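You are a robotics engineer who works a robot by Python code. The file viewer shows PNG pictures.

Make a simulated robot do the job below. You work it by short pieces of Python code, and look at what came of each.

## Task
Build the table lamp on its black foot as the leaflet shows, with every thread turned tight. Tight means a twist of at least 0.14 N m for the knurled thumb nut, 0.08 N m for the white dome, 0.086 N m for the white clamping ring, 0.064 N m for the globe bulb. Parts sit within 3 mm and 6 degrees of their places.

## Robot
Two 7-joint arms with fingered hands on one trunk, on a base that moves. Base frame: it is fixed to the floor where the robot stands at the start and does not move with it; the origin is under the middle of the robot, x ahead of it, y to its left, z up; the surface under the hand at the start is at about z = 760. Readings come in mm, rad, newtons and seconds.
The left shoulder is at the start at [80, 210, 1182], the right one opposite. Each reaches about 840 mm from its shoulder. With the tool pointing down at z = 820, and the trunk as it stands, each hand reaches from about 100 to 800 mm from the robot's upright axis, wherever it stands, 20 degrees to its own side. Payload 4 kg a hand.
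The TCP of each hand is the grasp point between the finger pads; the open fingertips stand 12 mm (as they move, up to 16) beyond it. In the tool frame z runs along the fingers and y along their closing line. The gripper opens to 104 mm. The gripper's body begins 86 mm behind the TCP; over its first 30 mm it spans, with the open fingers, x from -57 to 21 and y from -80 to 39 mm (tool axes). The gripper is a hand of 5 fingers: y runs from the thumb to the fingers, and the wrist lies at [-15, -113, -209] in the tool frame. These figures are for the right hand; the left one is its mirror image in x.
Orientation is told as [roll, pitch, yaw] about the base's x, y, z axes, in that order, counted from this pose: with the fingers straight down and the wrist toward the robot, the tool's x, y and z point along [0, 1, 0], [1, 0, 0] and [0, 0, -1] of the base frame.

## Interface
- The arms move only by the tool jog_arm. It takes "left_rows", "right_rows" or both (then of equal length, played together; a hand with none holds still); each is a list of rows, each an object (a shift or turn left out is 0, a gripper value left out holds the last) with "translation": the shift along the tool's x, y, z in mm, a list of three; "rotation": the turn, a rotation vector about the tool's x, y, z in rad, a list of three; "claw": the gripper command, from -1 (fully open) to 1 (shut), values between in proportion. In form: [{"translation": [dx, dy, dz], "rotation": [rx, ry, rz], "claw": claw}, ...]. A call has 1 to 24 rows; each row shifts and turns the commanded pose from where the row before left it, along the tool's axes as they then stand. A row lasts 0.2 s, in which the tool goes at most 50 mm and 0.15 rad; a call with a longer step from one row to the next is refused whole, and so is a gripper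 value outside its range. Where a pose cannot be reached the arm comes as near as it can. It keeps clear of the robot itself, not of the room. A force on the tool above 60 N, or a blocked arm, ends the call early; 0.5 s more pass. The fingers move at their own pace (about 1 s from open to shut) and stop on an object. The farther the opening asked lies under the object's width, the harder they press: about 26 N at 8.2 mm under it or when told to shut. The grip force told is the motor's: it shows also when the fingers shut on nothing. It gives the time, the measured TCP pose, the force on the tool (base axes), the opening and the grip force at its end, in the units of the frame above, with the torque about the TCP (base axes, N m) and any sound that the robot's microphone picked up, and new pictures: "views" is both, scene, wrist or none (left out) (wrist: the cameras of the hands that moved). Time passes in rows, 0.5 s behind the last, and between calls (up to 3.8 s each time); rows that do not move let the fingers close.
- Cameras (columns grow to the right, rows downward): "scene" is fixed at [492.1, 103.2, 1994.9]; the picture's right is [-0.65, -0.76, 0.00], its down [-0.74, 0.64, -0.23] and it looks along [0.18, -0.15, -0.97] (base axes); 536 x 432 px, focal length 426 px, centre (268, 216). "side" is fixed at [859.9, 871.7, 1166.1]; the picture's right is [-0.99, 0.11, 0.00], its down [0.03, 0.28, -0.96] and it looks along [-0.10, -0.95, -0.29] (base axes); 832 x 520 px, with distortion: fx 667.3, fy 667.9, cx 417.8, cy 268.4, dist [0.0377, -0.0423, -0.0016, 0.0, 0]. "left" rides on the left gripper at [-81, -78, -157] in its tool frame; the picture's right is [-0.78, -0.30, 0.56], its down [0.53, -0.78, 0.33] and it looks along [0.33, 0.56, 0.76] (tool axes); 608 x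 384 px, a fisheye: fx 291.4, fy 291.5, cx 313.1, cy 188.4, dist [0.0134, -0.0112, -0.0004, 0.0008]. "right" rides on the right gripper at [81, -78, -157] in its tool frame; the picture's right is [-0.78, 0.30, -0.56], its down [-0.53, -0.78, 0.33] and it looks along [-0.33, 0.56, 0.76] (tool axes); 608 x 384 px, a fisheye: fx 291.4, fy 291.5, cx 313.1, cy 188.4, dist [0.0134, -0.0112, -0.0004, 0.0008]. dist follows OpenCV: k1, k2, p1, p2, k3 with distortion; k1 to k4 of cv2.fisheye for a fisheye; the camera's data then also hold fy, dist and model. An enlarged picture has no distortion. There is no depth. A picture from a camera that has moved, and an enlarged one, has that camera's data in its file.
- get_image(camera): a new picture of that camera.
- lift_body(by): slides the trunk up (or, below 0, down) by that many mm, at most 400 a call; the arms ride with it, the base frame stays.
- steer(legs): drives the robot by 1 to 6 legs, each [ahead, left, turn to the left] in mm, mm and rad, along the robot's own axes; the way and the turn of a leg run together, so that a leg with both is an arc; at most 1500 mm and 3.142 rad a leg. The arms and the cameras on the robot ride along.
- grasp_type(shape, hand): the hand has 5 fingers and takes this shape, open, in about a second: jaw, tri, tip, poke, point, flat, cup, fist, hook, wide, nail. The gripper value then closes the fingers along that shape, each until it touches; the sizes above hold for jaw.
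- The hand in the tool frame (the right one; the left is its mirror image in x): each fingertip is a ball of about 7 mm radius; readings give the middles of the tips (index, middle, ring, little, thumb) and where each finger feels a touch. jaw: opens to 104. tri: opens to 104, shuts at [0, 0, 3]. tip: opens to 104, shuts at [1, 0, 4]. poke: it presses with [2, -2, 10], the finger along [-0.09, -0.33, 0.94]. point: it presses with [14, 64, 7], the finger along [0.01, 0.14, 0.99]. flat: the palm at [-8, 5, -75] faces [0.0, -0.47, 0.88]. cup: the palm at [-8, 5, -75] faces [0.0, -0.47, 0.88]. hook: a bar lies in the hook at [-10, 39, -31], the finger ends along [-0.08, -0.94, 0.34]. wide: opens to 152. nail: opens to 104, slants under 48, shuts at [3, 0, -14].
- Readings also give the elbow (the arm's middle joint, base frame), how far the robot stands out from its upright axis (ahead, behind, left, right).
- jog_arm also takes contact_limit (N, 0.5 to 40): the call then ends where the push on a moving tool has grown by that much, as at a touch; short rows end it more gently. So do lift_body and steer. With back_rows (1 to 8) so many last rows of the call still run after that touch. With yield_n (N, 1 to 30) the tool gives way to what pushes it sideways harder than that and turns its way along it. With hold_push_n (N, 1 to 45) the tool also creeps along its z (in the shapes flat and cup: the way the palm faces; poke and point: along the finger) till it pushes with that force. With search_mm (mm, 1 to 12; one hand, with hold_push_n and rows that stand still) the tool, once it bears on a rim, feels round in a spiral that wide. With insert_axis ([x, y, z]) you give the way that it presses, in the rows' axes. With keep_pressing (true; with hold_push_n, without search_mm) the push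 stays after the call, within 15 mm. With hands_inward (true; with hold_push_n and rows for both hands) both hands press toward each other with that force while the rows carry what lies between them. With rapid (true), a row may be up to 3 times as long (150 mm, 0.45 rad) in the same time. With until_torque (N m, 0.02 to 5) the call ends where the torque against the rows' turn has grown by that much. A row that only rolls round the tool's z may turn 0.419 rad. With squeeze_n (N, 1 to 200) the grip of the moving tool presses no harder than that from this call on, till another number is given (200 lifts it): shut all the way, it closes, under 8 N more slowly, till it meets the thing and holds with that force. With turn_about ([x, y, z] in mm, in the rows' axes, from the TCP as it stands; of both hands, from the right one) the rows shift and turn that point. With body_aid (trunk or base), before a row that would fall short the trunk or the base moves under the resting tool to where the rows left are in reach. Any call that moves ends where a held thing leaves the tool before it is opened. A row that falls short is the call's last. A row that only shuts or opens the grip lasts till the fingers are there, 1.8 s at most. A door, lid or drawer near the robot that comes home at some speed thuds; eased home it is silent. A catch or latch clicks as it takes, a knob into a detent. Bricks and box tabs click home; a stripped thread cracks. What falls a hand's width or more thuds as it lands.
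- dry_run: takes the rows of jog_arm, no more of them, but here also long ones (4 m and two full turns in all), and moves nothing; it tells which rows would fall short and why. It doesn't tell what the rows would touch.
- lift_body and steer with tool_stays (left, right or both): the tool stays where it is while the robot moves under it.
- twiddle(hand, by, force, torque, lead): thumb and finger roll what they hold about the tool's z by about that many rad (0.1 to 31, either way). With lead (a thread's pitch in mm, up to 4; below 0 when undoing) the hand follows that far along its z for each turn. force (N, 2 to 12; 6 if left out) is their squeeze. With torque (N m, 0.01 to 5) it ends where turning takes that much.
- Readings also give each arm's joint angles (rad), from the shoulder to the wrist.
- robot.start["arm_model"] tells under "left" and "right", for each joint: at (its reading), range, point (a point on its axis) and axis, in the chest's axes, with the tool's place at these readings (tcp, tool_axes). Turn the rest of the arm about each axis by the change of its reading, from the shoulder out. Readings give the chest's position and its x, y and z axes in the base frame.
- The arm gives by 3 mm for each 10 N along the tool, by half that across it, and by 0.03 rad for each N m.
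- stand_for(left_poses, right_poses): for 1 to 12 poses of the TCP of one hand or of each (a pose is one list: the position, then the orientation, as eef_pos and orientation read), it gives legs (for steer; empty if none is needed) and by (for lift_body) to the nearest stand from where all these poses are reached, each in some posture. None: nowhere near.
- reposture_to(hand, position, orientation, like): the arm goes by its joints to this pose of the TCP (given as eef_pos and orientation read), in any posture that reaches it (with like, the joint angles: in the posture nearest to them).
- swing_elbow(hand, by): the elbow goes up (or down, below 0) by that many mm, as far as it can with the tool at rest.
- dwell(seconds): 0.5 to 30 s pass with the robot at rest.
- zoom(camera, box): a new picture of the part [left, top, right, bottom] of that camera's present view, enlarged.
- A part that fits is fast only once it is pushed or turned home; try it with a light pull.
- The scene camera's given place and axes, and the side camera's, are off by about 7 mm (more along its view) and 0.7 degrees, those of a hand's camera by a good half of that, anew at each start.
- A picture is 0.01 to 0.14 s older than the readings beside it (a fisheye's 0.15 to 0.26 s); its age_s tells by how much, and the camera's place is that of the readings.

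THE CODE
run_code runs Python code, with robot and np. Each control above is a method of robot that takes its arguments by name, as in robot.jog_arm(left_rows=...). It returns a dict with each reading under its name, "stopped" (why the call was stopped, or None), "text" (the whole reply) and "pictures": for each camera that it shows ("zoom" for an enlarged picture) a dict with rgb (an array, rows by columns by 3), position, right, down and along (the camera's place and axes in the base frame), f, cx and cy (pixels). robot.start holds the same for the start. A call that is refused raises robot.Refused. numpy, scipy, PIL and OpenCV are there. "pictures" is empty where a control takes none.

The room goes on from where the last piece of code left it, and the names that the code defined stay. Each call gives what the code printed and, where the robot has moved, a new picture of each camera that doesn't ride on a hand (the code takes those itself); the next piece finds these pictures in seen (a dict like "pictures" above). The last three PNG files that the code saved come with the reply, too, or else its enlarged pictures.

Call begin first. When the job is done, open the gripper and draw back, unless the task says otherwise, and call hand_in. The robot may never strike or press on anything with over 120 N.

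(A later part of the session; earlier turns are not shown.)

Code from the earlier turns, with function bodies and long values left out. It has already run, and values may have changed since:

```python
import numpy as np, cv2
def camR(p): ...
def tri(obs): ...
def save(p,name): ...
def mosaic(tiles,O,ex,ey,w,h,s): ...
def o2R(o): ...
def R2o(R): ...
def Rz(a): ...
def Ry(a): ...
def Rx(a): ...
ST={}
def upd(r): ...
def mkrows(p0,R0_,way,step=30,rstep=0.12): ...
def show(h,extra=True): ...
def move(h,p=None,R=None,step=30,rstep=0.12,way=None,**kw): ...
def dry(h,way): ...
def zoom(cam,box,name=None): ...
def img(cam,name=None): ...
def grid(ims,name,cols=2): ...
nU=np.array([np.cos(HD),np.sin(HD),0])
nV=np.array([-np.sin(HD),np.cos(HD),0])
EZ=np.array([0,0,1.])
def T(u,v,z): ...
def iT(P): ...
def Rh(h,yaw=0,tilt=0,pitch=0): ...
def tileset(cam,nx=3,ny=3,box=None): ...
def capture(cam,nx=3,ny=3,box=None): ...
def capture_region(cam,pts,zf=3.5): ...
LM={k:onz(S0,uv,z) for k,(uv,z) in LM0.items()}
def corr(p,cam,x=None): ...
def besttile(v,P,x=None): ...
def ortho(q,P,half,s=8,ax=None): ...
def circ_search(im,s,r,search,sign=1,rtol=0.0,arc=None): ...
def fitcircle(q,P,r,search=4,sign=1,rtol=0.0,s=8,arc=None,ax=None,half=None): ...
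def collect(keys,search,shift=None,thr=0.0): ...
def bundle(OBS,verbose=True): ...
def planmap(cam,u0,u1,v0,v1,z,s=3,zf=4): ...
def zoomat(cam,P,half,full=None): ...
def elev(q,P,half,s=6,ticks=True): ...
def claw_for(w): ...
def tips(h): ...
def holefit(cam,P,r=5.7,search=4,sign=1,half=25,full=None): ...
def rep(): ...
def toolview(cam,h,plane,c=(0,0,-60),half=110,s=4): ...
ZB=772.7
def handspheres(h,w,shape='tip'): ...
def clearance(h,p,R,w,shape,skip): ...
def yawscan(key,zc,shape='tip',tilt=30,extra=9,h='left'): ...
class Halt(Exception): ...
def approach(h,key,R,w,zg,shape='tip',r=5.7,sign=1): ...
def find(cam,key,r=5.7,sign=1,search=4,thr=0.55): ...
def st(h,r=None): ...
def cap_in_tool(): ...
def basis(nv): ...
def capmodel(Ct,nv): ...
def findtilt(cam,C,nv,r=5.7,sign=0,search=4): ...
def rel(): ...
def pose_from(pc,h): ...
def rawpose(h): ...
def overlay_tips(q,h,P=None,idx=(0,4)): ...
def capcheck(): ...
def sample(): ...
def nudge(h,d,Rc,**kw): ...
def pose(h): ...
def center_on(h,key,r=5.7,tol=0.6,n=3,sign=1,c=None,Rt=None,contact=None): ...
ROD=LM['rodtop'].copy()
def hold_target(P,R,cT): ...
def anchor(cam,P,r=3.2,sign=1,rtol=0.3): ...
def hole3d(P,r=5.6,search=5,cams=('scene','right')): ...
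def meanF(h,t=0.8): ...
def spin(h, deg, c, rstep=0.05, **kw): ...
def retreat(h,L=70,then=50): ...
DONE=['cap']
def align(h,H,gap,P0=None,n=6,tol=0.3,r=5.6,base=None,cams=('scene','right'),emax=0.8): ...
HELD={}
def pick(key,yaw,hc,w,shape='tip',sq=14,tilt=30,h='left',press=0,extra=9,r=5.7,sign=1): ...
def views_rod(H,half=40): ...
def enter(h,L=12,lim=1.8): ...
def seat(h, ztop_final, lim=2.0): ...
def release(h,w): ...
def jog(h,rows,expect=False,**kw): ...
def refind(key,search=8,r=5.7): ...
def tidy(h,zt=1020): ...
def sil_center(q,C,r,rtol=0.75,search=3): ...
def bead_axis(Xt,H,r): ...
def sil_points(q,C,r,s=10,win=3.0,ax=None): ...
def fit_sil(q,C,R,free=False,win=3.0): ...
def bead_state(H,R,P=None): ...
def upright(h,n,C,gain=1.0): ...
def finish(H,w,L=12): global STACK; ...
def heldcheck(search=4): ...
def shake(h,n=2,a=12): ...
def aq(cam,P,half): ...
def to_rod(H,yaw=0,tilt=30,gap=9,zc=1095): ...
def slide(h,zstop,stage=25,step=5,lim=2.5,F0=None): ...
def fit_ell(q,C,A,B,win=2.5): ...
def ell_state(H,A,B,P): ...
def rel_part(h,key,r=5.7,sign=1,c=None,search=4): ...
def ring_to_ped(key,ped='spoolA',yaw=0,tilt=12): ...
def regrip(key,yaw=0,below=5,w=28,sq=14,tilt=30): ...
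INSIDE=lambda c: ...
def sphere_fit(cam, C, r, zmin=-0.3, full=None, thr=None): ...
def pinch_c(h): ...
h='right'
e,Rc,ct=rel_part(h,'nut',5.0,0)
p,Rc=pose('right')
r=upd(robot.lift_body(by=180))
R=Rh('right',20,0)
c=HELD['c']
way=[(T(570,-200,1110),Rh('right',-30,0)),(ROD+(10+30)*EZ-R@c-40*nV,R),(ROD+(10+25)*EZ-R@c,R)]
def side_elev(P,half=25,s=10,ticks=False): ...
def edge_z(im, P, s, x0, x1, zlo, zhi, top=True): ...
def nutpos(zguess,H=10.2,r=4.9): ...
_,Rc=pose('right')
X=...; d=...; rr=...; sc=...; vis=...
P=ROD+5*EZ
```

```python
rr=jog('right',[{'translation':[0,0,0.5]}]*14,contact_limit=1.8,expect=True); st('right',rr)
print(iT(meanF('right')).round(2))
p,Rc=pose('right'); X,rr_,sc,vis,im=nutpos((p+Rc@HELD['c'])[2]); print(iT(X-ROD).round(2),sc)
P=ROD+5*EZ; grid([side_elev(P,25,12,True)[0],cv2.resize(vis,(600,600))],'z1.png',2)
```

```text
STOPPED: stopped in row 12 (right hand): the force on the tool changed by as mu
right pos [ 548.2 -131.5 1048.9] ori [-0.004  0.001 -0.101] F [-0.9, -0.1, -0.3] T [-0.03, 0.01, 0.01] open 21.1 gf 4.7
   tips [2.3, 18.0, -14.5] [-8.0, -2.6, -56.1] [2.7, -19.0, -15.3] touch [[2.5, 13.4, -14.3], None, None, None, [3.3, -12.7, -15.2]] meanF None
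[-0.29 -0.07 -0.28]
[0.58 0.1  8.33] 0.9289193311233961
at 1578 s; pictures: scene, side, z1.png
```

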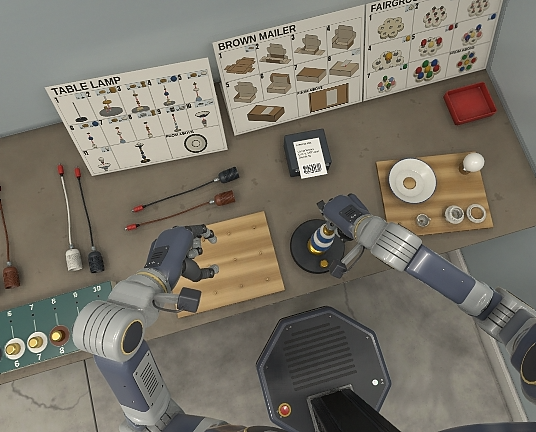

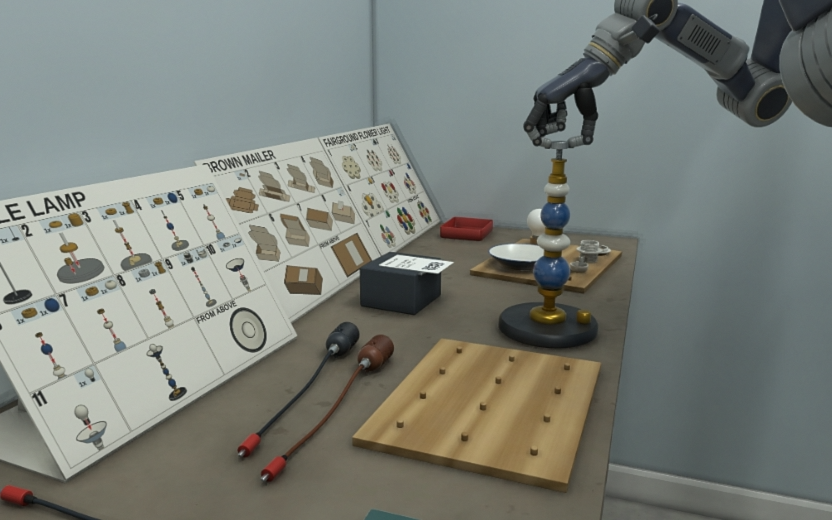

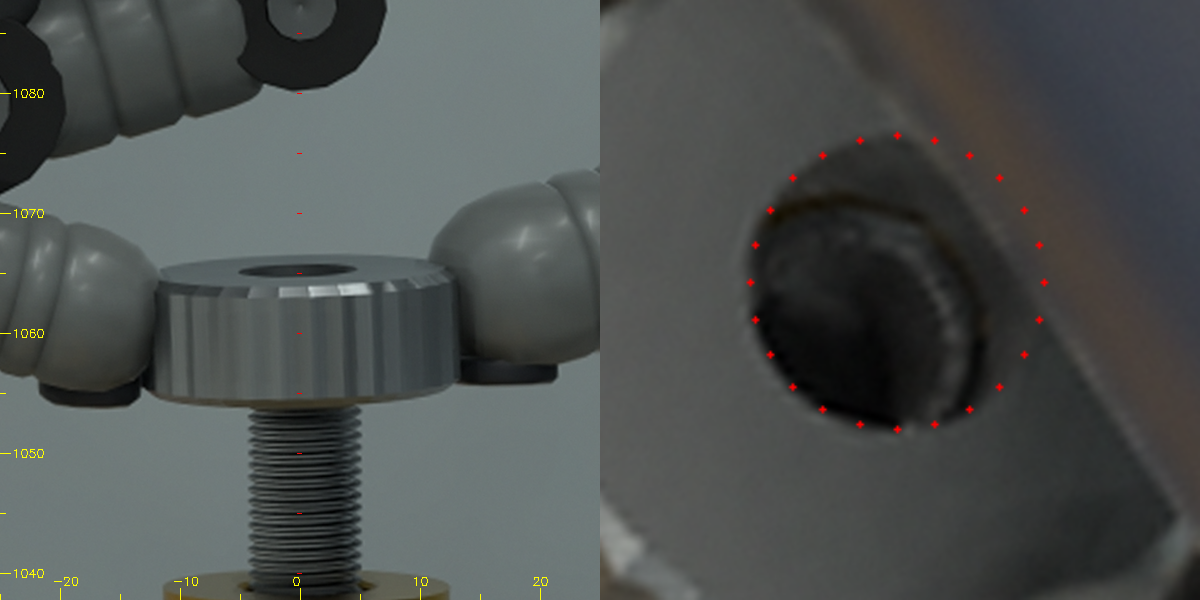

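```python
_,Rc=pose('right'); nudge('right',-0.4*nU,Rc)
rr=jog('right',[{}]*4,hold_push_n=2,expect=True); st('right',rr)
ims=[side_elev(ROD+2*EZ,25,12,True)[0]]
r=upd(robot.twiddle(hand='right',by=6.3,force=5,torque=0.07,lead=1.0)); print(r['text'])
ims.append(side_elev(ROD+2*EZ,25,12,True)[0]); grid(ims,'z1.png',2)
```

```text
right pos [ 547.2 -130.3 1046.1] ori [-0.004  0.001 -0.101] F [0.1, 0.3, -1.9] T [-0.02, 0.0, 0.0] open 21.0 gf 4.2
   tips [3.4, 18.0, -14.4] [-8.0, -2.6, -56.1] [2.7, -19.3, -14.6] touch [[3.0, 13.6, -14.2], None, None, None, [2.4, -13.9, -14.1]] meanF [-0.05, -0.02, 0.14]
time: 1603.8
left_eef_pos: [633.6, 117.2, 1258.6]
left_orientation: [-0.519, -0.005, -0.623]
left_ft_force: [0.6, 0.6, -0.1]
left_ft_torque: [0.01, 0.0, -0.01]
left_opening: 35.5
left_gripper_force: 0.1
left_shape: tip
left_fingertips: [[0.1, 25.6, 3.9], [8.4, -4.1, -46.4], [24.7, -7.2, -54.3], [36.1, -7.7, -62.4], [0.5, -25.4, 2.6]]
left_joint angles: [1.173, 0.757, -0.721, 2.087, 1.302, -1.773, 0.412]
left_elbow: [478.5, 387.5, 1185.0]
right_eef_pos: [547.3, -130.9, 1045.4]
right_orientation: [-0.004, 0.001, -0.101]
right_ft_force: [0.7, 0.4, 0.0]
right_ft_torque: [-0.02, -0.02, 0.01]
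right_opening: 28.4
right_gripper_force: 0.1
right_shape: nail
right_fingertips: [[7.1, 21.8, -12.3], [-9.6, -3.7, -48.9], [-25.4, -5.2, -57.1], [-37.8, -7.2, -62.5], [-2.2, -21.3, -15.5]]
right_joint angles: [0.803, 0.365, -1.471, 1.922, 0.106, -1.347, 0.44]
right_elbow: [179.1, -236.0, 1130.3]
trunk travel left (down, up): [-787.0, 53.0]
robot x, y, heading: [181.5, 94.9, -0.443]
stands out: [486.0, 270.0, 466.0, 369.0]
chest position: [182.8, 93.4, 1411.6]
chest axes: [[0.903, -0.4297, -0.0018], [0.4297, 0.903, -0.0006], [0.0019, -0.0002, 1.0]]
fingers rolled: 6.266
strokes: 12
at 1604 s; pictures: scene, side, z1.png
```

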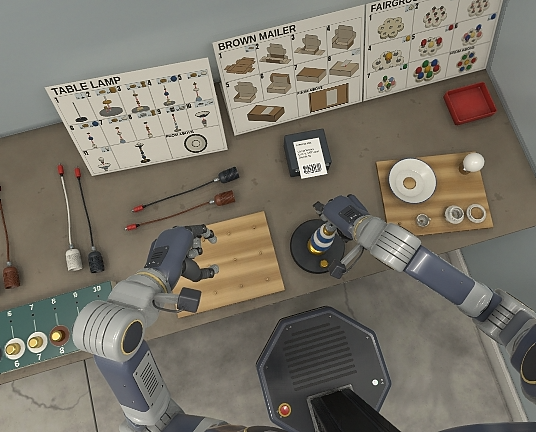

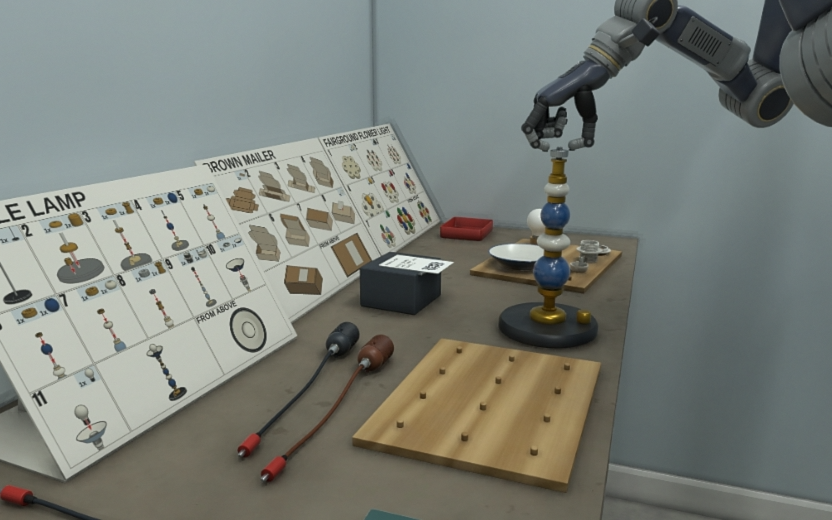

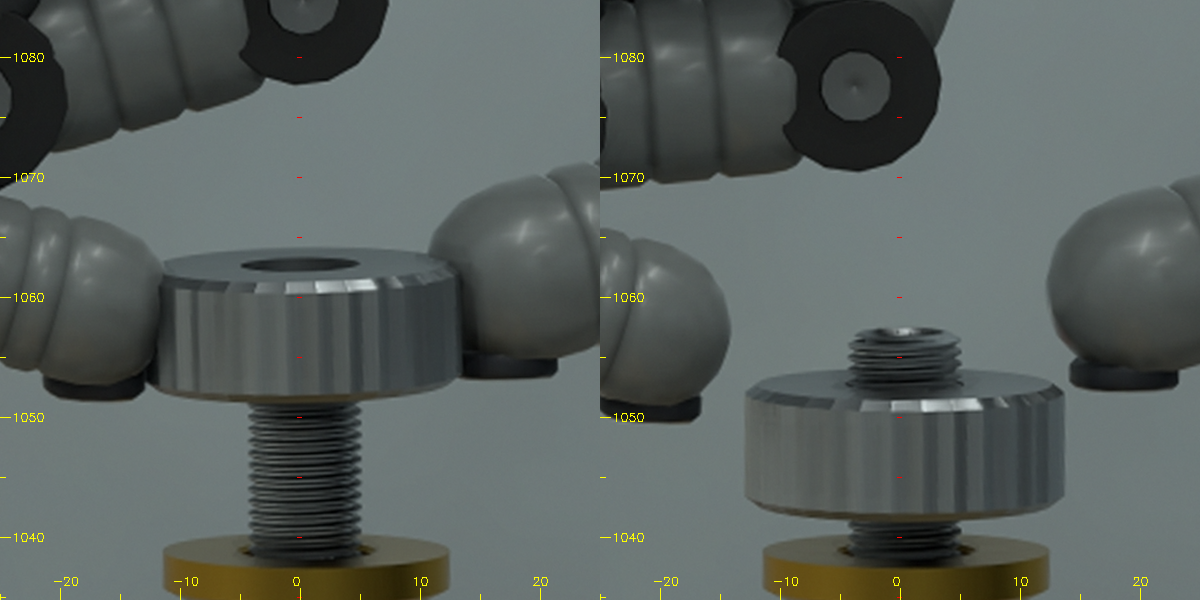

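```python
h='right'
jog(h,[{'translation':[0,0,-4]}]*4)
upd(robot.grasp_type(shape='tip',hand=h)); jog(h,[{'claw':claw_for(36)}],squeeze_n=200); st(h)
R=Rh(h,20,0); c=pinch_c(h)
LM['rodtop']=ROD.copy()
def center_axis(h,P,r,sign,zp,tol=0.5,n=4,c=None):
    # centre the pinch on the lamp's axis with the hand's own camera; P = centre of a circle on the axis; zp = wanted pinch height
    LM['_f']=np.array(P,float)
    for i in range(n+1):
        e,Rc,ct=rel_part(h,'_f',r,sign,c); zpin=P[2]-e[2]; d=e.copy(); d[2]=zp-zpin
        print('  axis err uv',iT(e)[:2].round(2),'pinch z %.1f'%zpin)
        if (np.linalg.norm(d[:2])<tol and abs(d[2])<1.2) or i==n: return
        if np.linalg.norm(d[:2])<1.5: d[:2]*=0.75
        if abs(d[2])<0.8: d[2]=0
        nudge(h,d,Rc,contact_limit=2)
move(h,np.r_[ROD[:2],1048.3]-R@c,R,step=3,contact_limit=2)
center_axis(h,ROD,3.2,1,1048.3)
grid([side_elev(ROD-5*EZ,25,12,True)[0],zoomat('scene',ROD,30)['rgb'],zoomat('right',ROD-8*EZ,35)['rgb']],'z1.png',3); st(h)
```

```text
right pos [ 547.1 -130.8 1060. ] ori [-0.004  0.001 -0.101] F [-0.2, -0.2, -0.3] T [0.01, 0.01, 0.04] open 37.9 gf 0.0
   tips [-0.2, 25.3, 3.6] [-7.9, -3.6, -47.0] [-0.8, -25.9, 3.0] touch None meanF [0.25, -0.24, 0.27]
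  axis err uv [-2.17  2.01] pinch z 1049.0
  axis err uv [ 0.85 -0.24] pinch z 1049.9
  axis err uv [ 0.99 -1.1 ] pinch z 1047.3
  axis err uv [ 1.91 -1.52] pinch z 1048.2
  axis err uv [-0.97  0.58] pinch z 1047.5
right pos [ 546.1 -127.7 1051. ] ori [-0.004  0.001 -0.101] F [0.1, -0.1, -0.6] T [-0.04, 0.0, 0.01] open 38.5 gf 0.1
   tips [-0.2, 25.3, 3.6] [-7.9, -3.6, -47.0] [-0.8, -25.9, 3.0] touch None meanF None
at 1611 s; pictures: scene, side, z1.png
```

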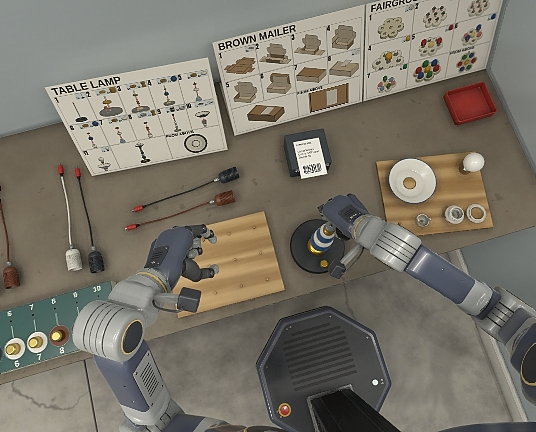

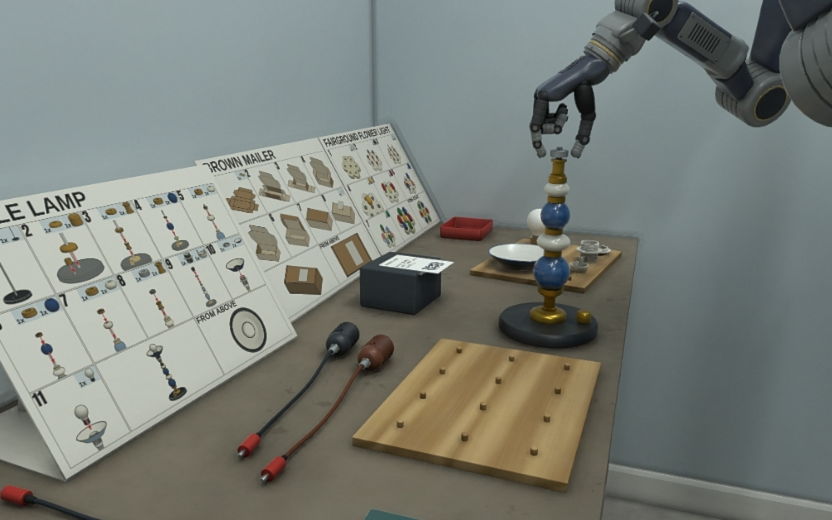

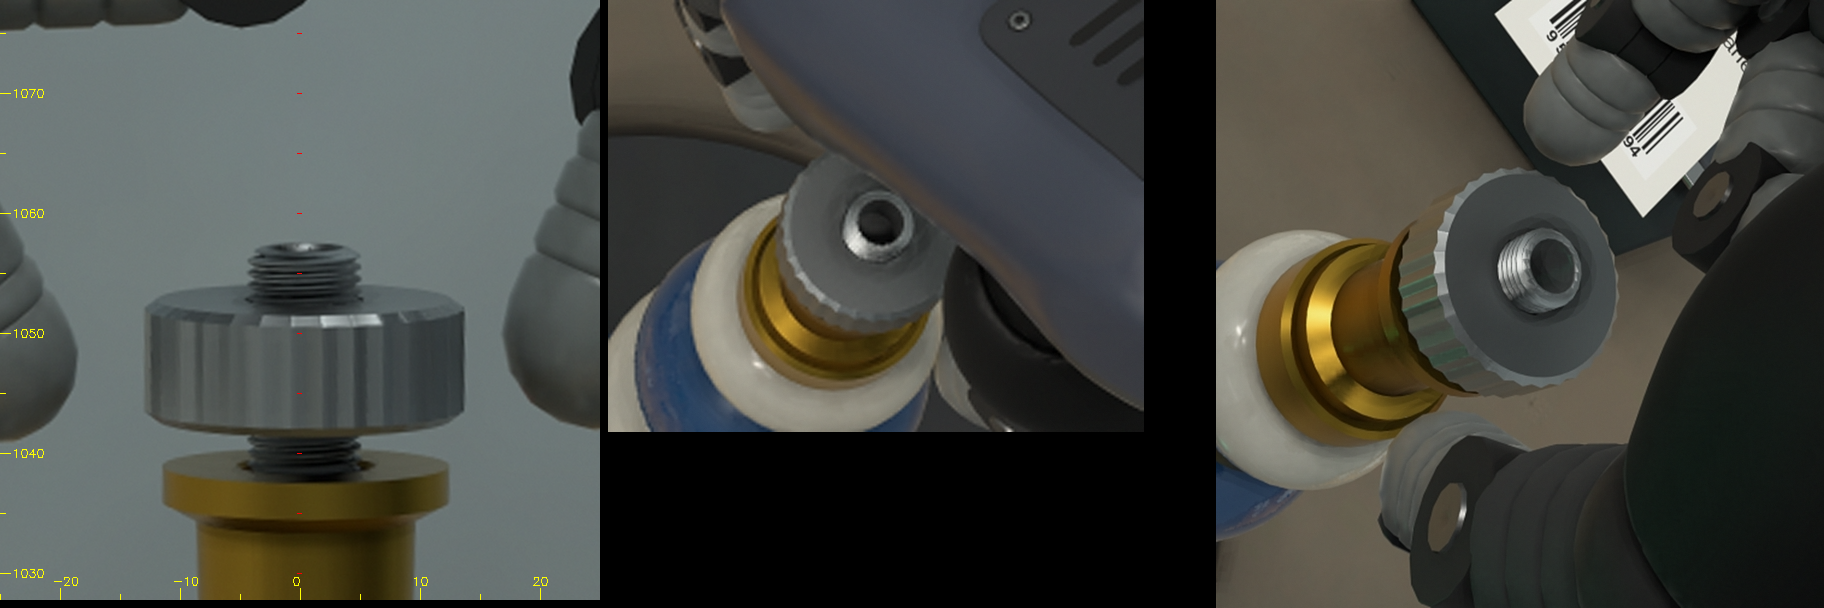

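```python
_,Rc=pose(h); nudge(h,-1.0*nU+0.4*nV-0.4*EZ,Rc)
def tw(h,**kw):
    r=upd(robot.twiddle(hand=h,**kw))
    keep=[l for l in r['text'].split('\n') if not l.startswith(('left_','right_','trunk','robot x','stands','chest'))]
    print(' | '.join(keep), '| stopped:',r['stopped']); st(h,r); return r
ims=[side_elev(ROD-8*EZ,25,12,True)[0]]
r=tw(h,by=12.6,force=6,torque=0.07,lead=1.0)
ims.append(side_elev(ROD-8*EZ,25,12,True)[0]); grid(ims,'z1.png',2)
```

```text
time: 1644.4 | fingers rolled: 11.292 | strokes: 15 | stopped: the twist at the wrist rose to the torque asked for | stopped: the twist at the wrist rose to the torque asked for
right pos [ 546.8 -127.5 1048.7] ori [-0.002  0.    -0.098] F [-0.5, 0.3, -0.2] T [-0.03, -0.02, 0.02] open 32.0 gf 0.1
   tips [-0.1, 22.4, 3.5] [-8.0, -3.9, -49.8] [1.0, -23.4, 3.1] touch None meanF [-0.25, -0.18, 0.02]
at 1644 s; pictures: scene, side, z1.png
```

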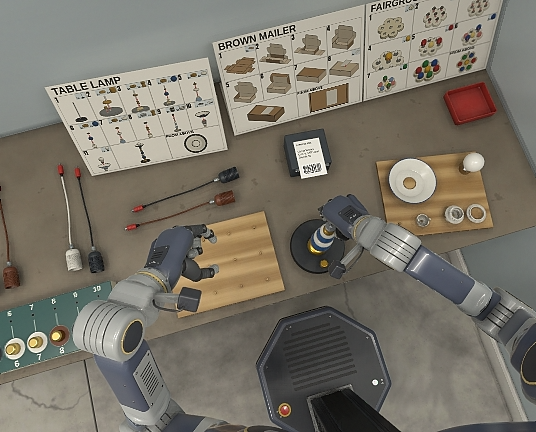

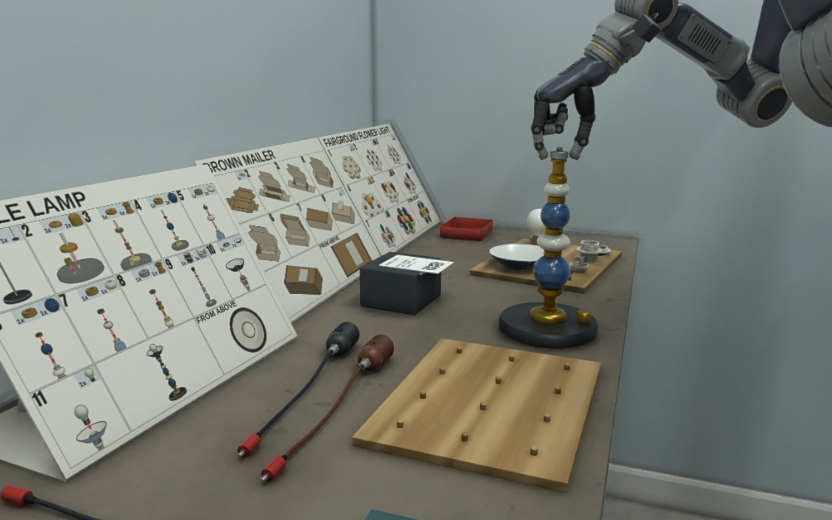

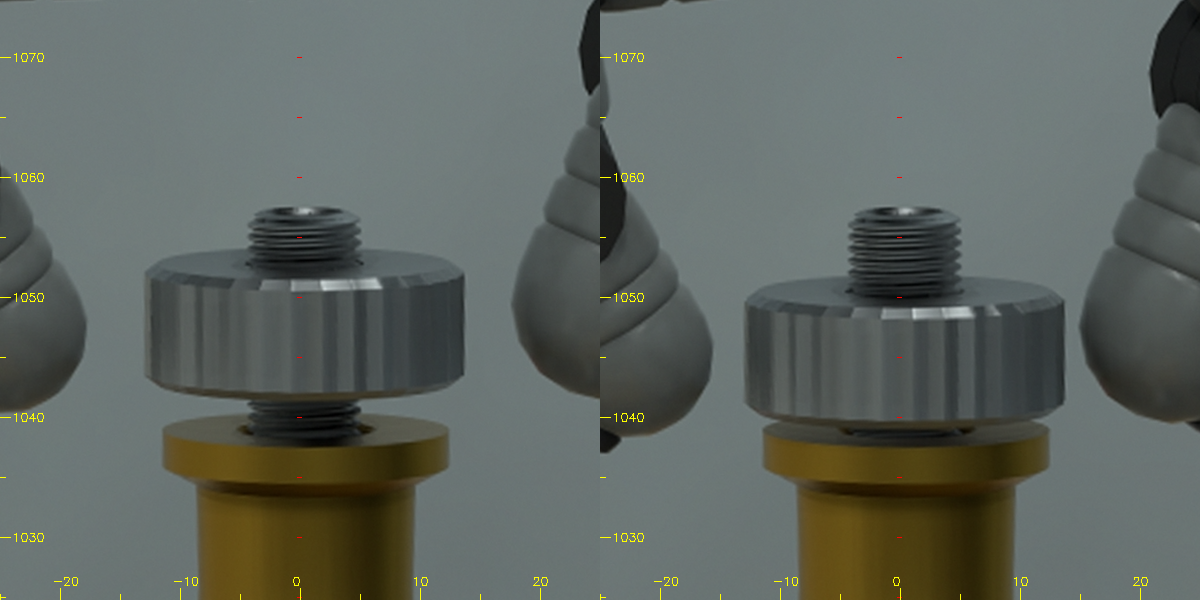

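```python
def nutz():
    P=ROD-8*EZ; im,q=side_elev(P,25,12); return (edge_z(im,P,12,6,8,1046,1056)+edge_z(im,P,12,-7,-5,1046,1056))/2
print('z',nutz())
for i in range(3):
    r=tw(h,by=2.5,force=6,torque=0.10,lead=1.25); print('z',nutz())
    if r['stopped']: break
save(side_elev(ROD-8*EZ,25,12,True)[0],'z1.png')
```

```text
z 1051.7338180650231
time: 1668.8 | fingers rolled: 1.571 | strokes: 4 | stopped: the twist at the wrist rose to the torque asked for | stopped: the twist at the wrist rose to the torque asked for
right pos [ 545.5 -127.2 1047.4] ori [-0.005  0.004 -0.839] F [0.8, -0.7, 0.7] T [0.03, -0.01, 0.02] open 33.9 gf 0.0
   tips [-0.1, 22.4, 3.5] [-9.2, -4.0, -48.0] [0.1, -24.3, 3.1] touch None meanF [-0.05, -0.13, 0.43]
z 1051.7657230160225
at 1669 s; pictures: scene, side, z1.png
```

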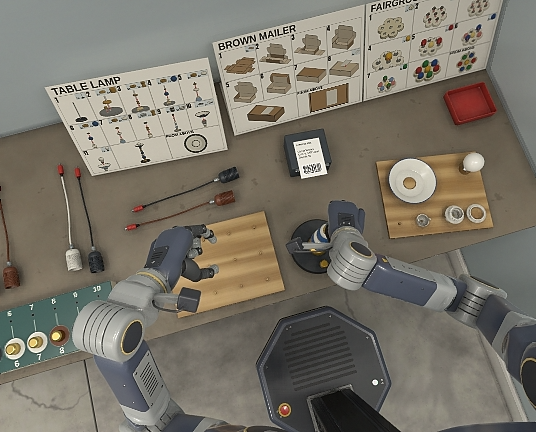

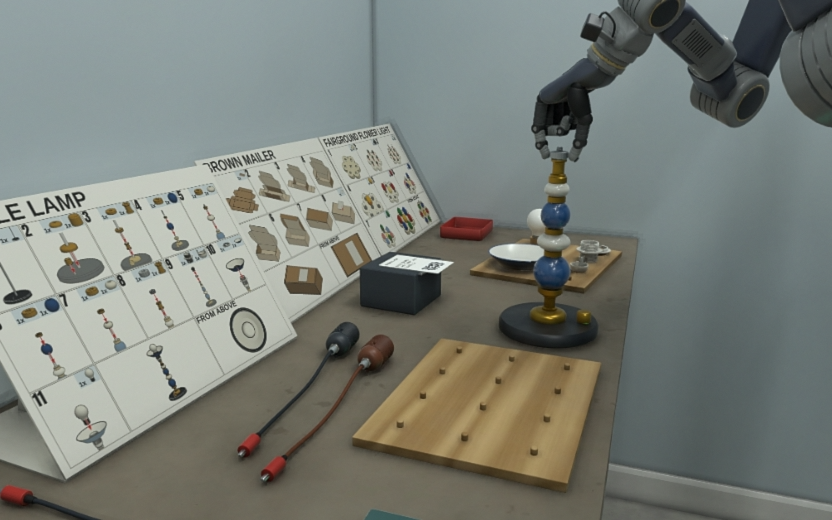

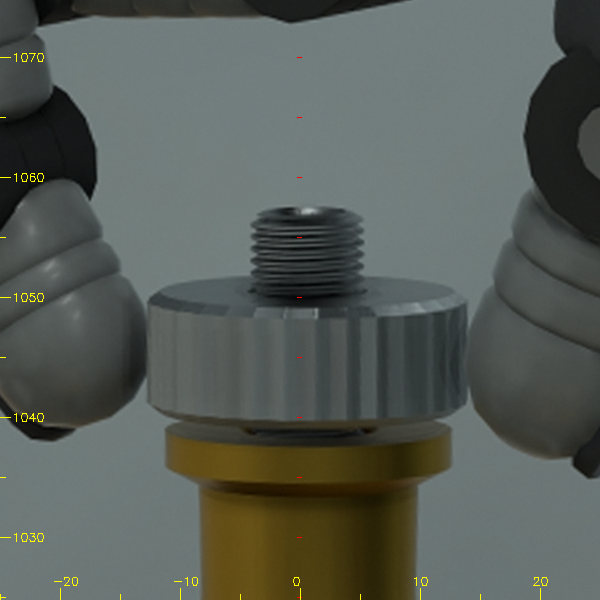

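```python
P=T(548.2,120.7,785)
q=zoomat('scene',T(492,120.7,800),40); im=ortho(q,T(492,120.7,802),30,10,(-nV,-nU))
n=im.shape[0]; cv2.line(im,(n//2,0),(n//2,n),(255,0,0),1); cv2.line(im,(0,n//2),(n,n//2),(255,0,0),1)
q2=zoomat('side',T(520,120.7,800),70)
grid([im,elev(q2,T(520,120.7,800),60,5)],'z1.png',2)
save(zoomat('side',ROD-17*EZ,16),'z2.png')
print(iT(LM['shaft']))
```

```text
[491.55452041 120.73241905 794.53242373]
at 1669 s; pictures: z1.png, z2.png
```

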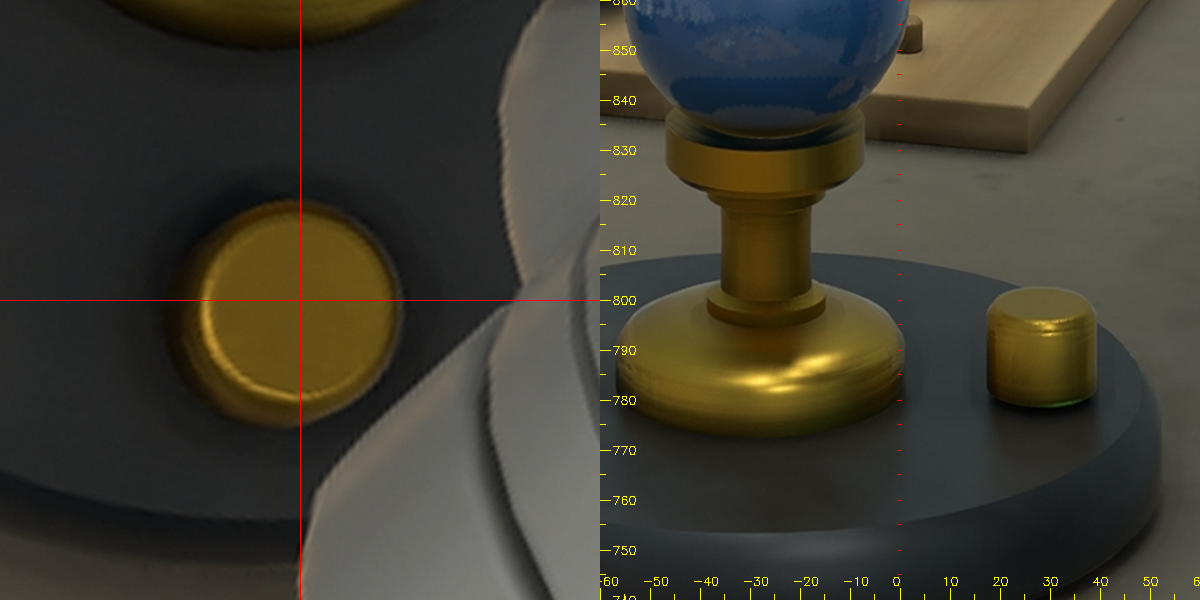

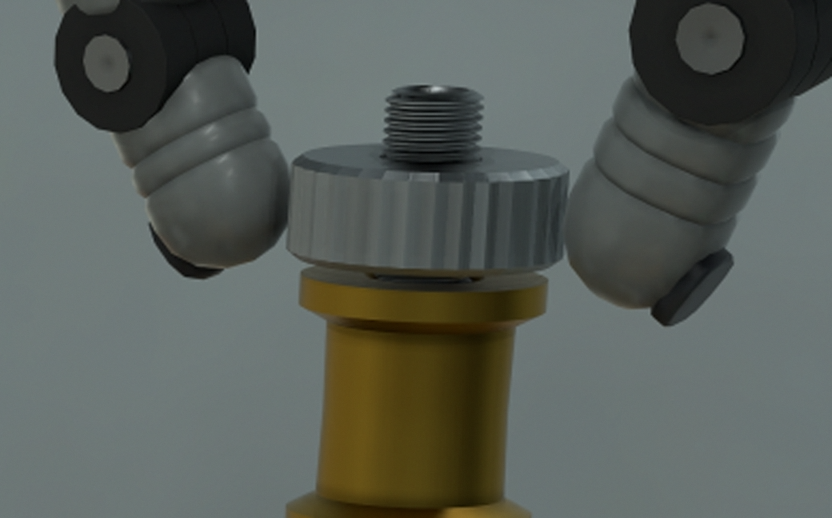

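```python
def meanT(h,n=6):
    Ts=[];Fs=[]
    for i in range(n):
        r=upd(robot.dwell(seconds=0.5)); Ts.append(r[h+'_ft_torque']); Fs.append(r[h+'_ft_force'])
    return np.mean(Ts,0),np.mean(Fs,0),np.std(Ts,0)
r=robot.dwell(seconds=2); print([l for l in r['text'].split('\n') if 'mean' in l or 'torque' in l])
print(meanT(h,12))
jog(h,[{'claw':claw_for(38)}],squeeze_n=200)
R=Rh(h,25,0); c=pinch_c(h); p,Rc=pose(h)
move(h,np.r_[ROD[:2],1046]-R@c,R,step=3,rstep=0.1,contact_limit=2)
print(anchor('scene',ROD) is None)
center_axis(h,ROD,3.2,1,1046,n=2,tol=0.7)
grid([side_elev(ROD-10*EZ,25,12,True)[0],zoomat('scene',ROD,30)['rgb'],zoomat('right',ROD-8*EZ,35)['rgb']],'z1.png',3); st(h)
```

```text
['left_mean force: [-0.02, 0.05, 0.11]', 'left_ft_torque: [0.02, 0.02, 0.03]', 'right_mean force: [0.14, 0.07, 0.01]', 'right_ft_torque: [-0.02, -0.01, -0.01]']
(array([-0.00333333,  0.00083333, -0.0025    ]), array([ 0.13333333,  0.2       , -0.06666667]), array([0.02896358, 0.01552328, 0.0142156 ]))
scene anchor [0.26 0.34 0.  ] r 3.20 sc 1.32
False
  axis err uv [-2.56  0.91] pinch z 1046.8
  axis err uv [-0.22 -0.2 ] pinch z 1046.7
right pos [ 546.2 -126.1 1050.5] ori [ 0.002 -0.001 -0.017] F [-0.2, -0.3, 0.6] T [-0.01, 0.01, 0.01] open 38.8 gf 0.0
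   tips [0.2, 26.1, 3.5] [-8.7, -3.9, -47.0] [0.2, -26.6, 3.5] touch None meanF None
at 1680 s; pictures: scene, side, z1.png
```

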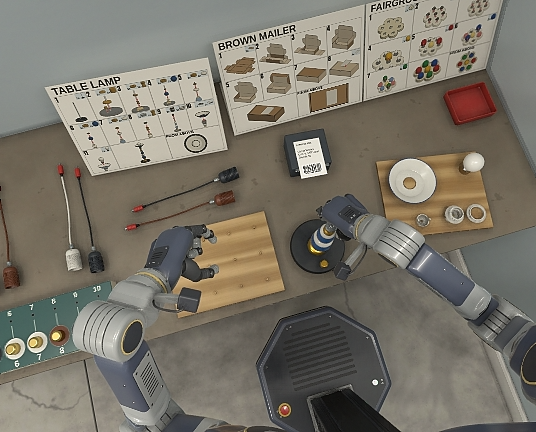

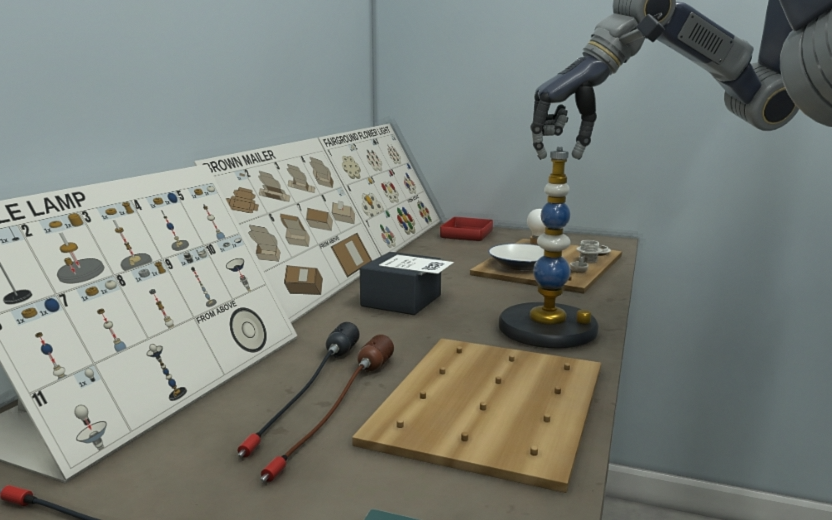

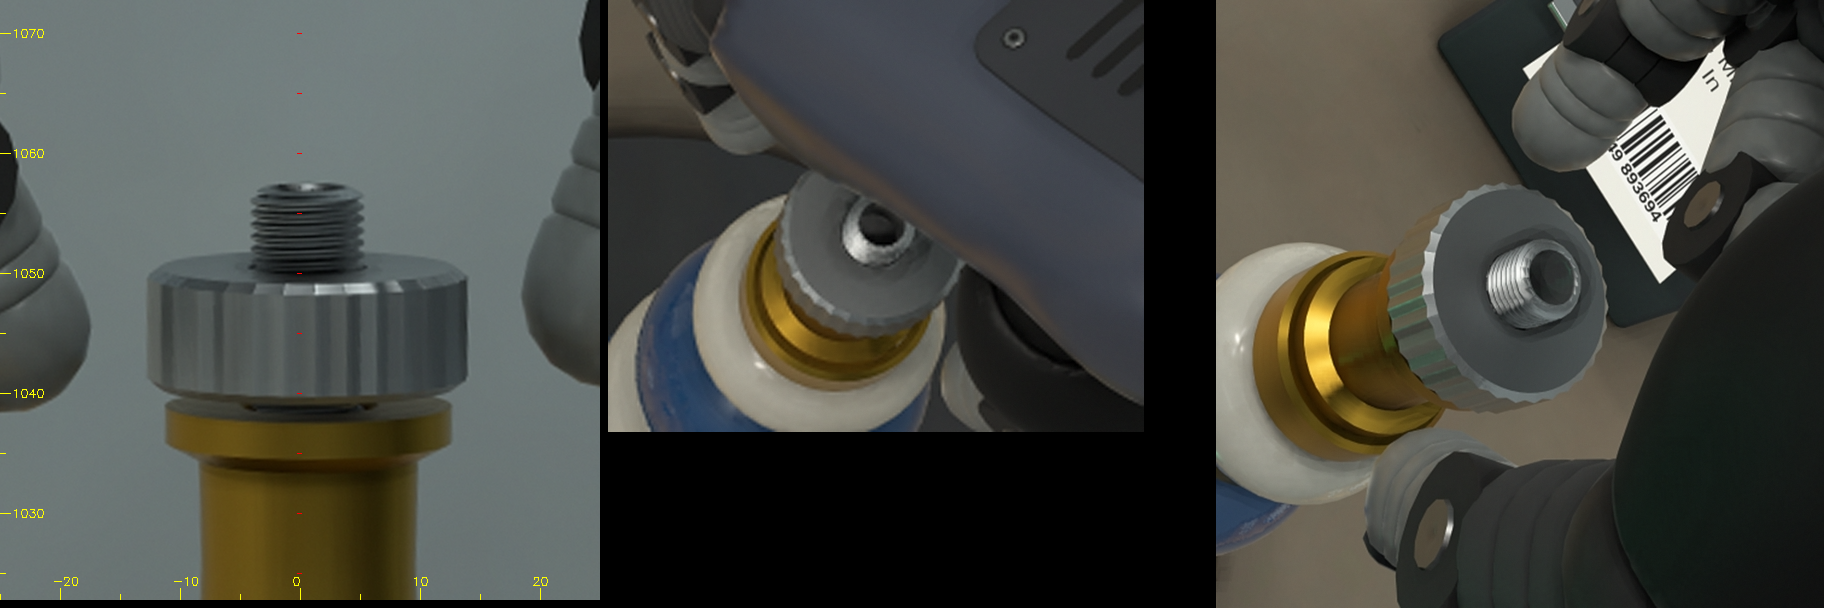

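```python
_,Rc=pose(h); nudge(h,-1.3*EZ,Rc)
jog(h,[{'claw':1}],squeeze_n=6); rr=jog(h,[{'claw':1}],squeeze_n=200); st(h,rr)
def strip(zc,hz=4):
    P=np.r_[ROD[:2],zc]; im,q=side_elev(P,16,20); n=im.shape[0]; return im[n//2-hz*4:n//2+hz*4]
strips=[strip(1044)]
Tm,Fm,sd=meanT(h,6); print('start Tz %.3f'%Tm[2],iT(Fm).round(1),'z %.2f'%nutz())
ang=0
for i in range(14):
    rr=jog(h,[{'rotation':[0,0,0.025]}]*2,until_torque=0.25,expect=True); ang+=0.05
    Tm,Fm,sd=meanT(h,6); strips.append(strip(1044))
    print('%.2f Tz %.3f'%(ang,Tm[2]),'F',iT(Fm).round(1),'gf',ST[h+'_gripper_force'],'z %.2f'%nutz(),'tips',ST[h+'_fingertips'][0],ST[h+'_fingertips'][4])
    if abs(Tm[2])>0.175 or rr['stopped'] or np.linalg.norm(Fm)>7: break
save(np.vstack(strips),'z1.png')
```

```text
right pos [ 546.9 -123.5 1048.5] ori [ 0.002  0.001 -0.017] F [-0.4, -0.1, 0.0] T [-0.02, -0.01, -0.02] open 23.0 gf 16.3
   tips [1.0, 16.5, 4.1] [-8.7, -2.3, -55.9] [-0.8, -17.8, 2.6] touch [[0.1, 12.7, 3.0], None, None, None, [0.0, -13.3, 3.0]] meanF [-0.1, 0.17, -0.08]
start Tz 0.027 [ 0.3  2.3 -0.2] z 1051.75
0.05 Tz 0.085 F [-1.1  2.6  0.8] gf 26.2 z 1051.74 tips [-0.2, 17.1, 3.6] [-1.5, -17.4, 3.1]
0.10 Tz 0.122 F [-0.3  2.1  0.1] gf 26.0 z 1051.74 tips [1.0, 17.2, 3.9] [0.2, -16.1, 2.2]
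0.15 Tz 0.178 F [ 0.8  1.7 -0.3] gf 26.2 z 1051.73 tips [1.0, 17.2, 3.9] [1.5, -16.0, 1.4]
at 1697 s; pictures: scene, side, z1.png
```

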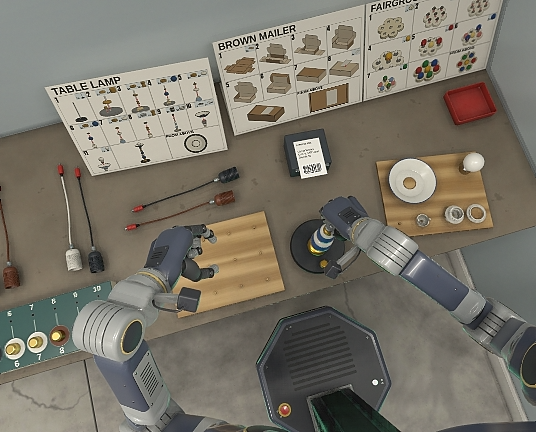

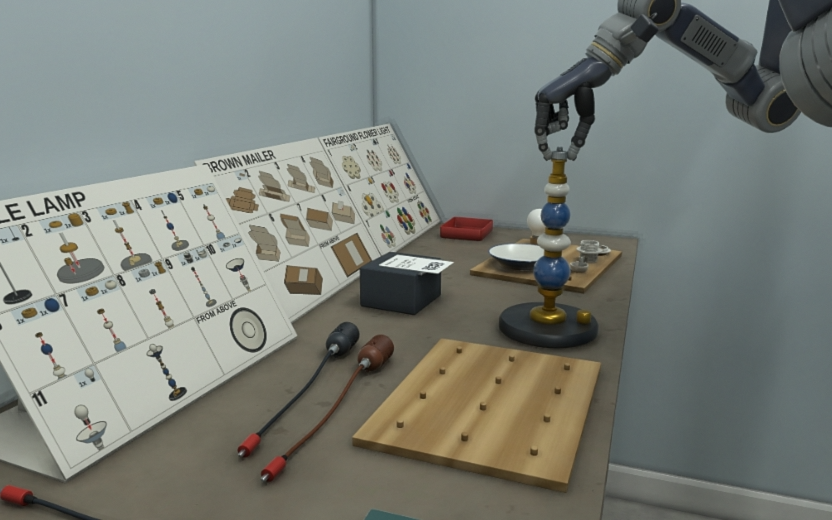

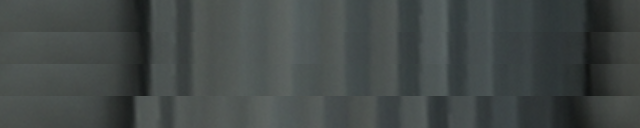

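```python
def knobpos():
    q=zoomat('scene',T(492,120.7,802),30); X,rr,sc,vis=fitcircle(q,T(492,120.7,802),9.2,4,0,rtol=0.1,s=12); return iT(X).round(2),round(rr,2),round(sc,2)
print(knobpos())
Tm,Fm,sd=meanT(h,12); print('Tz %.3f'%Tm[2],sd[2])
if Tm[2]<0.19:
    rr=jog(h,[{'rotation':[0,0,0.0175]}]*2,until_torque=0.1,expect=True)
    Tm,Fm,sd=meanT(h,12); print('Tz %.3f'%Tm[2],sd[2],iT(Fm).round(1)); strips.append(strip(1044))
print(knobpos())
rr=jog(h,[{'claw':claw_for(40)}]); st(h,rr); strips.append(strip(1044)); print(knobpos(),nutz())
save(np.vstack(strips),'z1.png')
```

```text
(array([491.38, 121.2 , 802.  ]), np.float64(9.35), 0.85)
Tz 0.130 0.03651483716701107
Tz 0.127 0.013743685418725537 [0.7 2.8 0.5]
(array([491.42, 121.2 , 802.  ]), np.float64(9.35), 0.6)
right pos [ 545.9 -125.8 1047.8] ori [ 0.001  0.001 -0.195] F [0.2, -0.2, 0.4] T [0.01, 0.03, -0.01] open 38.9 gf 0.1
   tips [0.5, 27.4, 3.6] [-7.8, -3.6, -47.9] [0.5, -28.8, 3.4] touch None meanF [0.79, 0.61, 0.05]
(array([491.46, 121.2 , 802.  ]), np.float64(9.35), 0.62) 1051.7340733868223
at 1711 s; pictures: scene, side, z1.png
```

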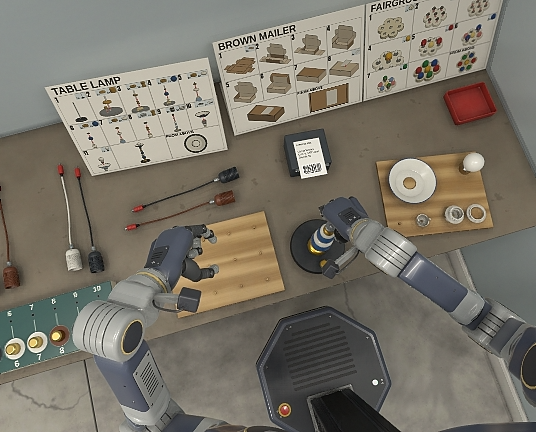

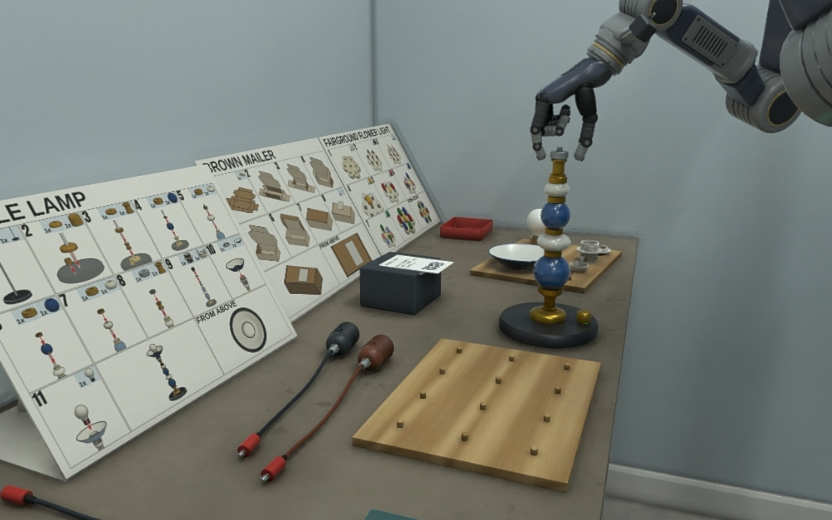

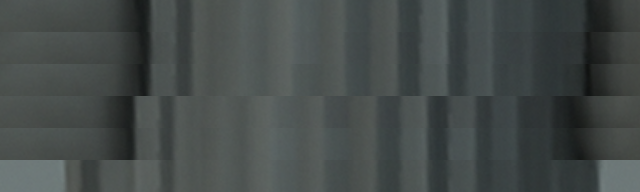

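```python
jog(h,[{'rotation':[0,0,-0.1]}]*2)
center_axis(h,ROD,3.2,1,1045.2,n=2,tol=0.7)
jog(h,[{'claw':1}],squeeze_n=6); rr=jog(h,[{'claw':1}]+[{}]*5,squeeze_n=200); st(h,rr)
strips=[strip(1044)]
def Tseries(h,n=6):
    return np.array([upd(robot.dwell(seconds=0.5))[h+'_ft_torque'][2] for i in range(n)])
s=Tseries(h); print('start',s,s.mean().round(3)); ang=0
for i in range(12):
    rr=jog(h,[{'rotation':[0,0,0.02]}]*2,until_torque=0.2,expect=True); ang+=0.04
    s=Tseries(h); strips.append(strip(1044))
    print('%.2f'%ang,s,'mean %.3f'%s.mean(),'F',ST[h+'_ft_force'],'gf',ST[h+'_gripper_force'],ST[h+'_orientation'][2])
    if s.mean()>0.185 or rr['stopped']: break
s=Tseries(h,8); print(s,s.mean().round(3)); strips.append(strip(1044))
rr=jog(h,[{'claw':claw_for(40)}]); strips.append(strip(1044)); print(knobpos(),nutz())
save(np.vstack(strips),'z1.png')
```

```text
axis err uv [ 0.92 -0.29] pinch z 1046.0
  axis err uv [ 0.37 -0.71] pinch z 1045.6
  axis err uv [-0.23 -0.31] pinch z 1044.4
right pos [ 547.3 -125.2 1050.1] ori [ 0.002 -0.005  0.002] F [1.6, -0.7, 0.2] T [-0.04, -0.1, -0.05] open 16.7 gf 26.0
   tips [0.6, 16.3, 4.2] [-8.0, -2.3, -58.3] [0.4, -18.3, 2.5] touch [[1.2, 13.1, 3.9], None, None, None, [-0.6, -13.9, 1.9]] meanF [2.21, -0.4, 0.12]
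start [-0.01  0.01 -0.02 -0.02 -0.02  0.11] 0.008
0.04 [0.1  0.13 0.09 0.12 0.1  0.12] mean 0.110 F [0.0, 1.8, 1.3] gf 26.1 -0.029
0.08 [0.09 0.06 0.07 0.08 0.05 0.06] mean 0.068 F [2.1, -2.0, 1.1] gf 26.3 -0.075
0.12 [0.12 0.14 0.12 0.15 0.19 0.16] mean 0.147 F [1.4, -1.8, 1.0] gf 25.8 -0.11
0.16 [0.18 0.17 0.23 0.18 0.18 0.18] mean 0.187 F [2.0, -2.6, 1.3] gf 25.7 -0.152
[0.19 0.18 0.11 0.16 0.1  0.08 0.04 0.  ] 0.108
(array([491.34, 121.2 , 802.  ]), np.float64(9.35), 0.82) 1051.7211374144745
at 1739 s; pictures: scene, side, z1.png
```

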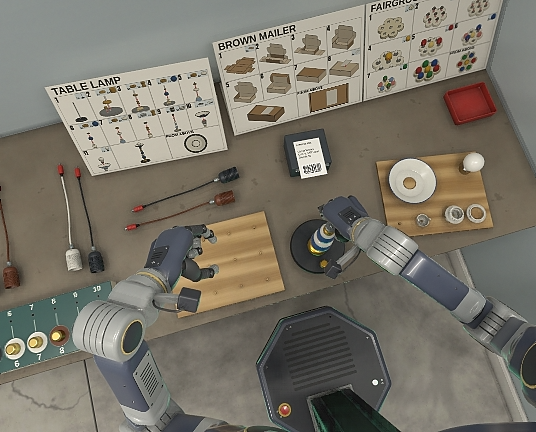

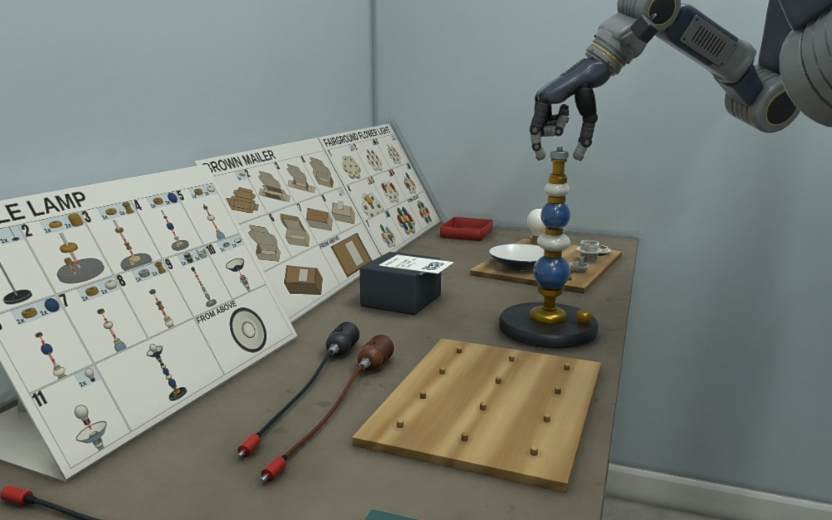

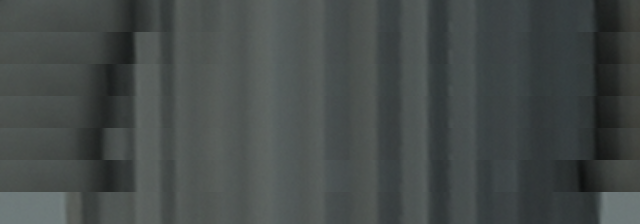

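```python
DONE.append('nut')
p,Rc=pose(h); move(h,p+35*EZ,step=6,contact_limit=3)
move(h,way=[(T(548,100,1130),Rh(h,10,0)),(T(540,-120,1130),Rh(h,0,0)),(T(540,-240,1080),Rh(h,-10,0))],step=35)
v=anchor('scene',ROD); P=ROD-8*EZ; im0=side_elev(P,25,12,True)[0]
r=upd(robot.lift_body(by=-180)); print(r['stopped'])
q=zoomat('right',LM['dome']+6*EZ,32)
X,rr_,sc,vis=fitcircle(q,LM['dome'],4.4,4,0,rtol=0.15,s=12); print('hole',iT(X).round(2),rr_,sc)
qs=zoomat('scene',LM['dome']+6*EZ,32); X2,rr_,sc,vis2=fitcircle(qs,LM['dome'],4.4,4,0,rtol=0.15,s=12); print('hole scene',iT(X2).round(2),rr_,sc)
Pd=np.r_[LM['dome'][:2],790]
grid([q['rgb'],ortho(qs,np.r_[LM['dome'][:2],797],25,12,(-nV,-nU)),elev(zoomat('side',Pd,30),Pd,25,12)],'z1.png',3); save(im0,'z2.png')
yawscan('dome',ZB+10,'tip',0,extra=10,h='right')
```

```text
scene anchor [0.34 0.3  0.  ] r 3.20 sc 1.28
None
hole [ 535.49 -194.53  778.27] 4.699999999999998 1.3159693793681504
hole scene [ 536.49 -195.25  778.27] 4.649999999999999 1.029618244782081
dome -80:16 -70:21 -60:22 -50:17 -40:12 -30:7 -20:4 -10:2 0:1 10:3 20:6 30:11 40:15 50:15 60:16 70:15 80:13
at 1748 s; pictures: scene, side, z1.png, z2.png
```

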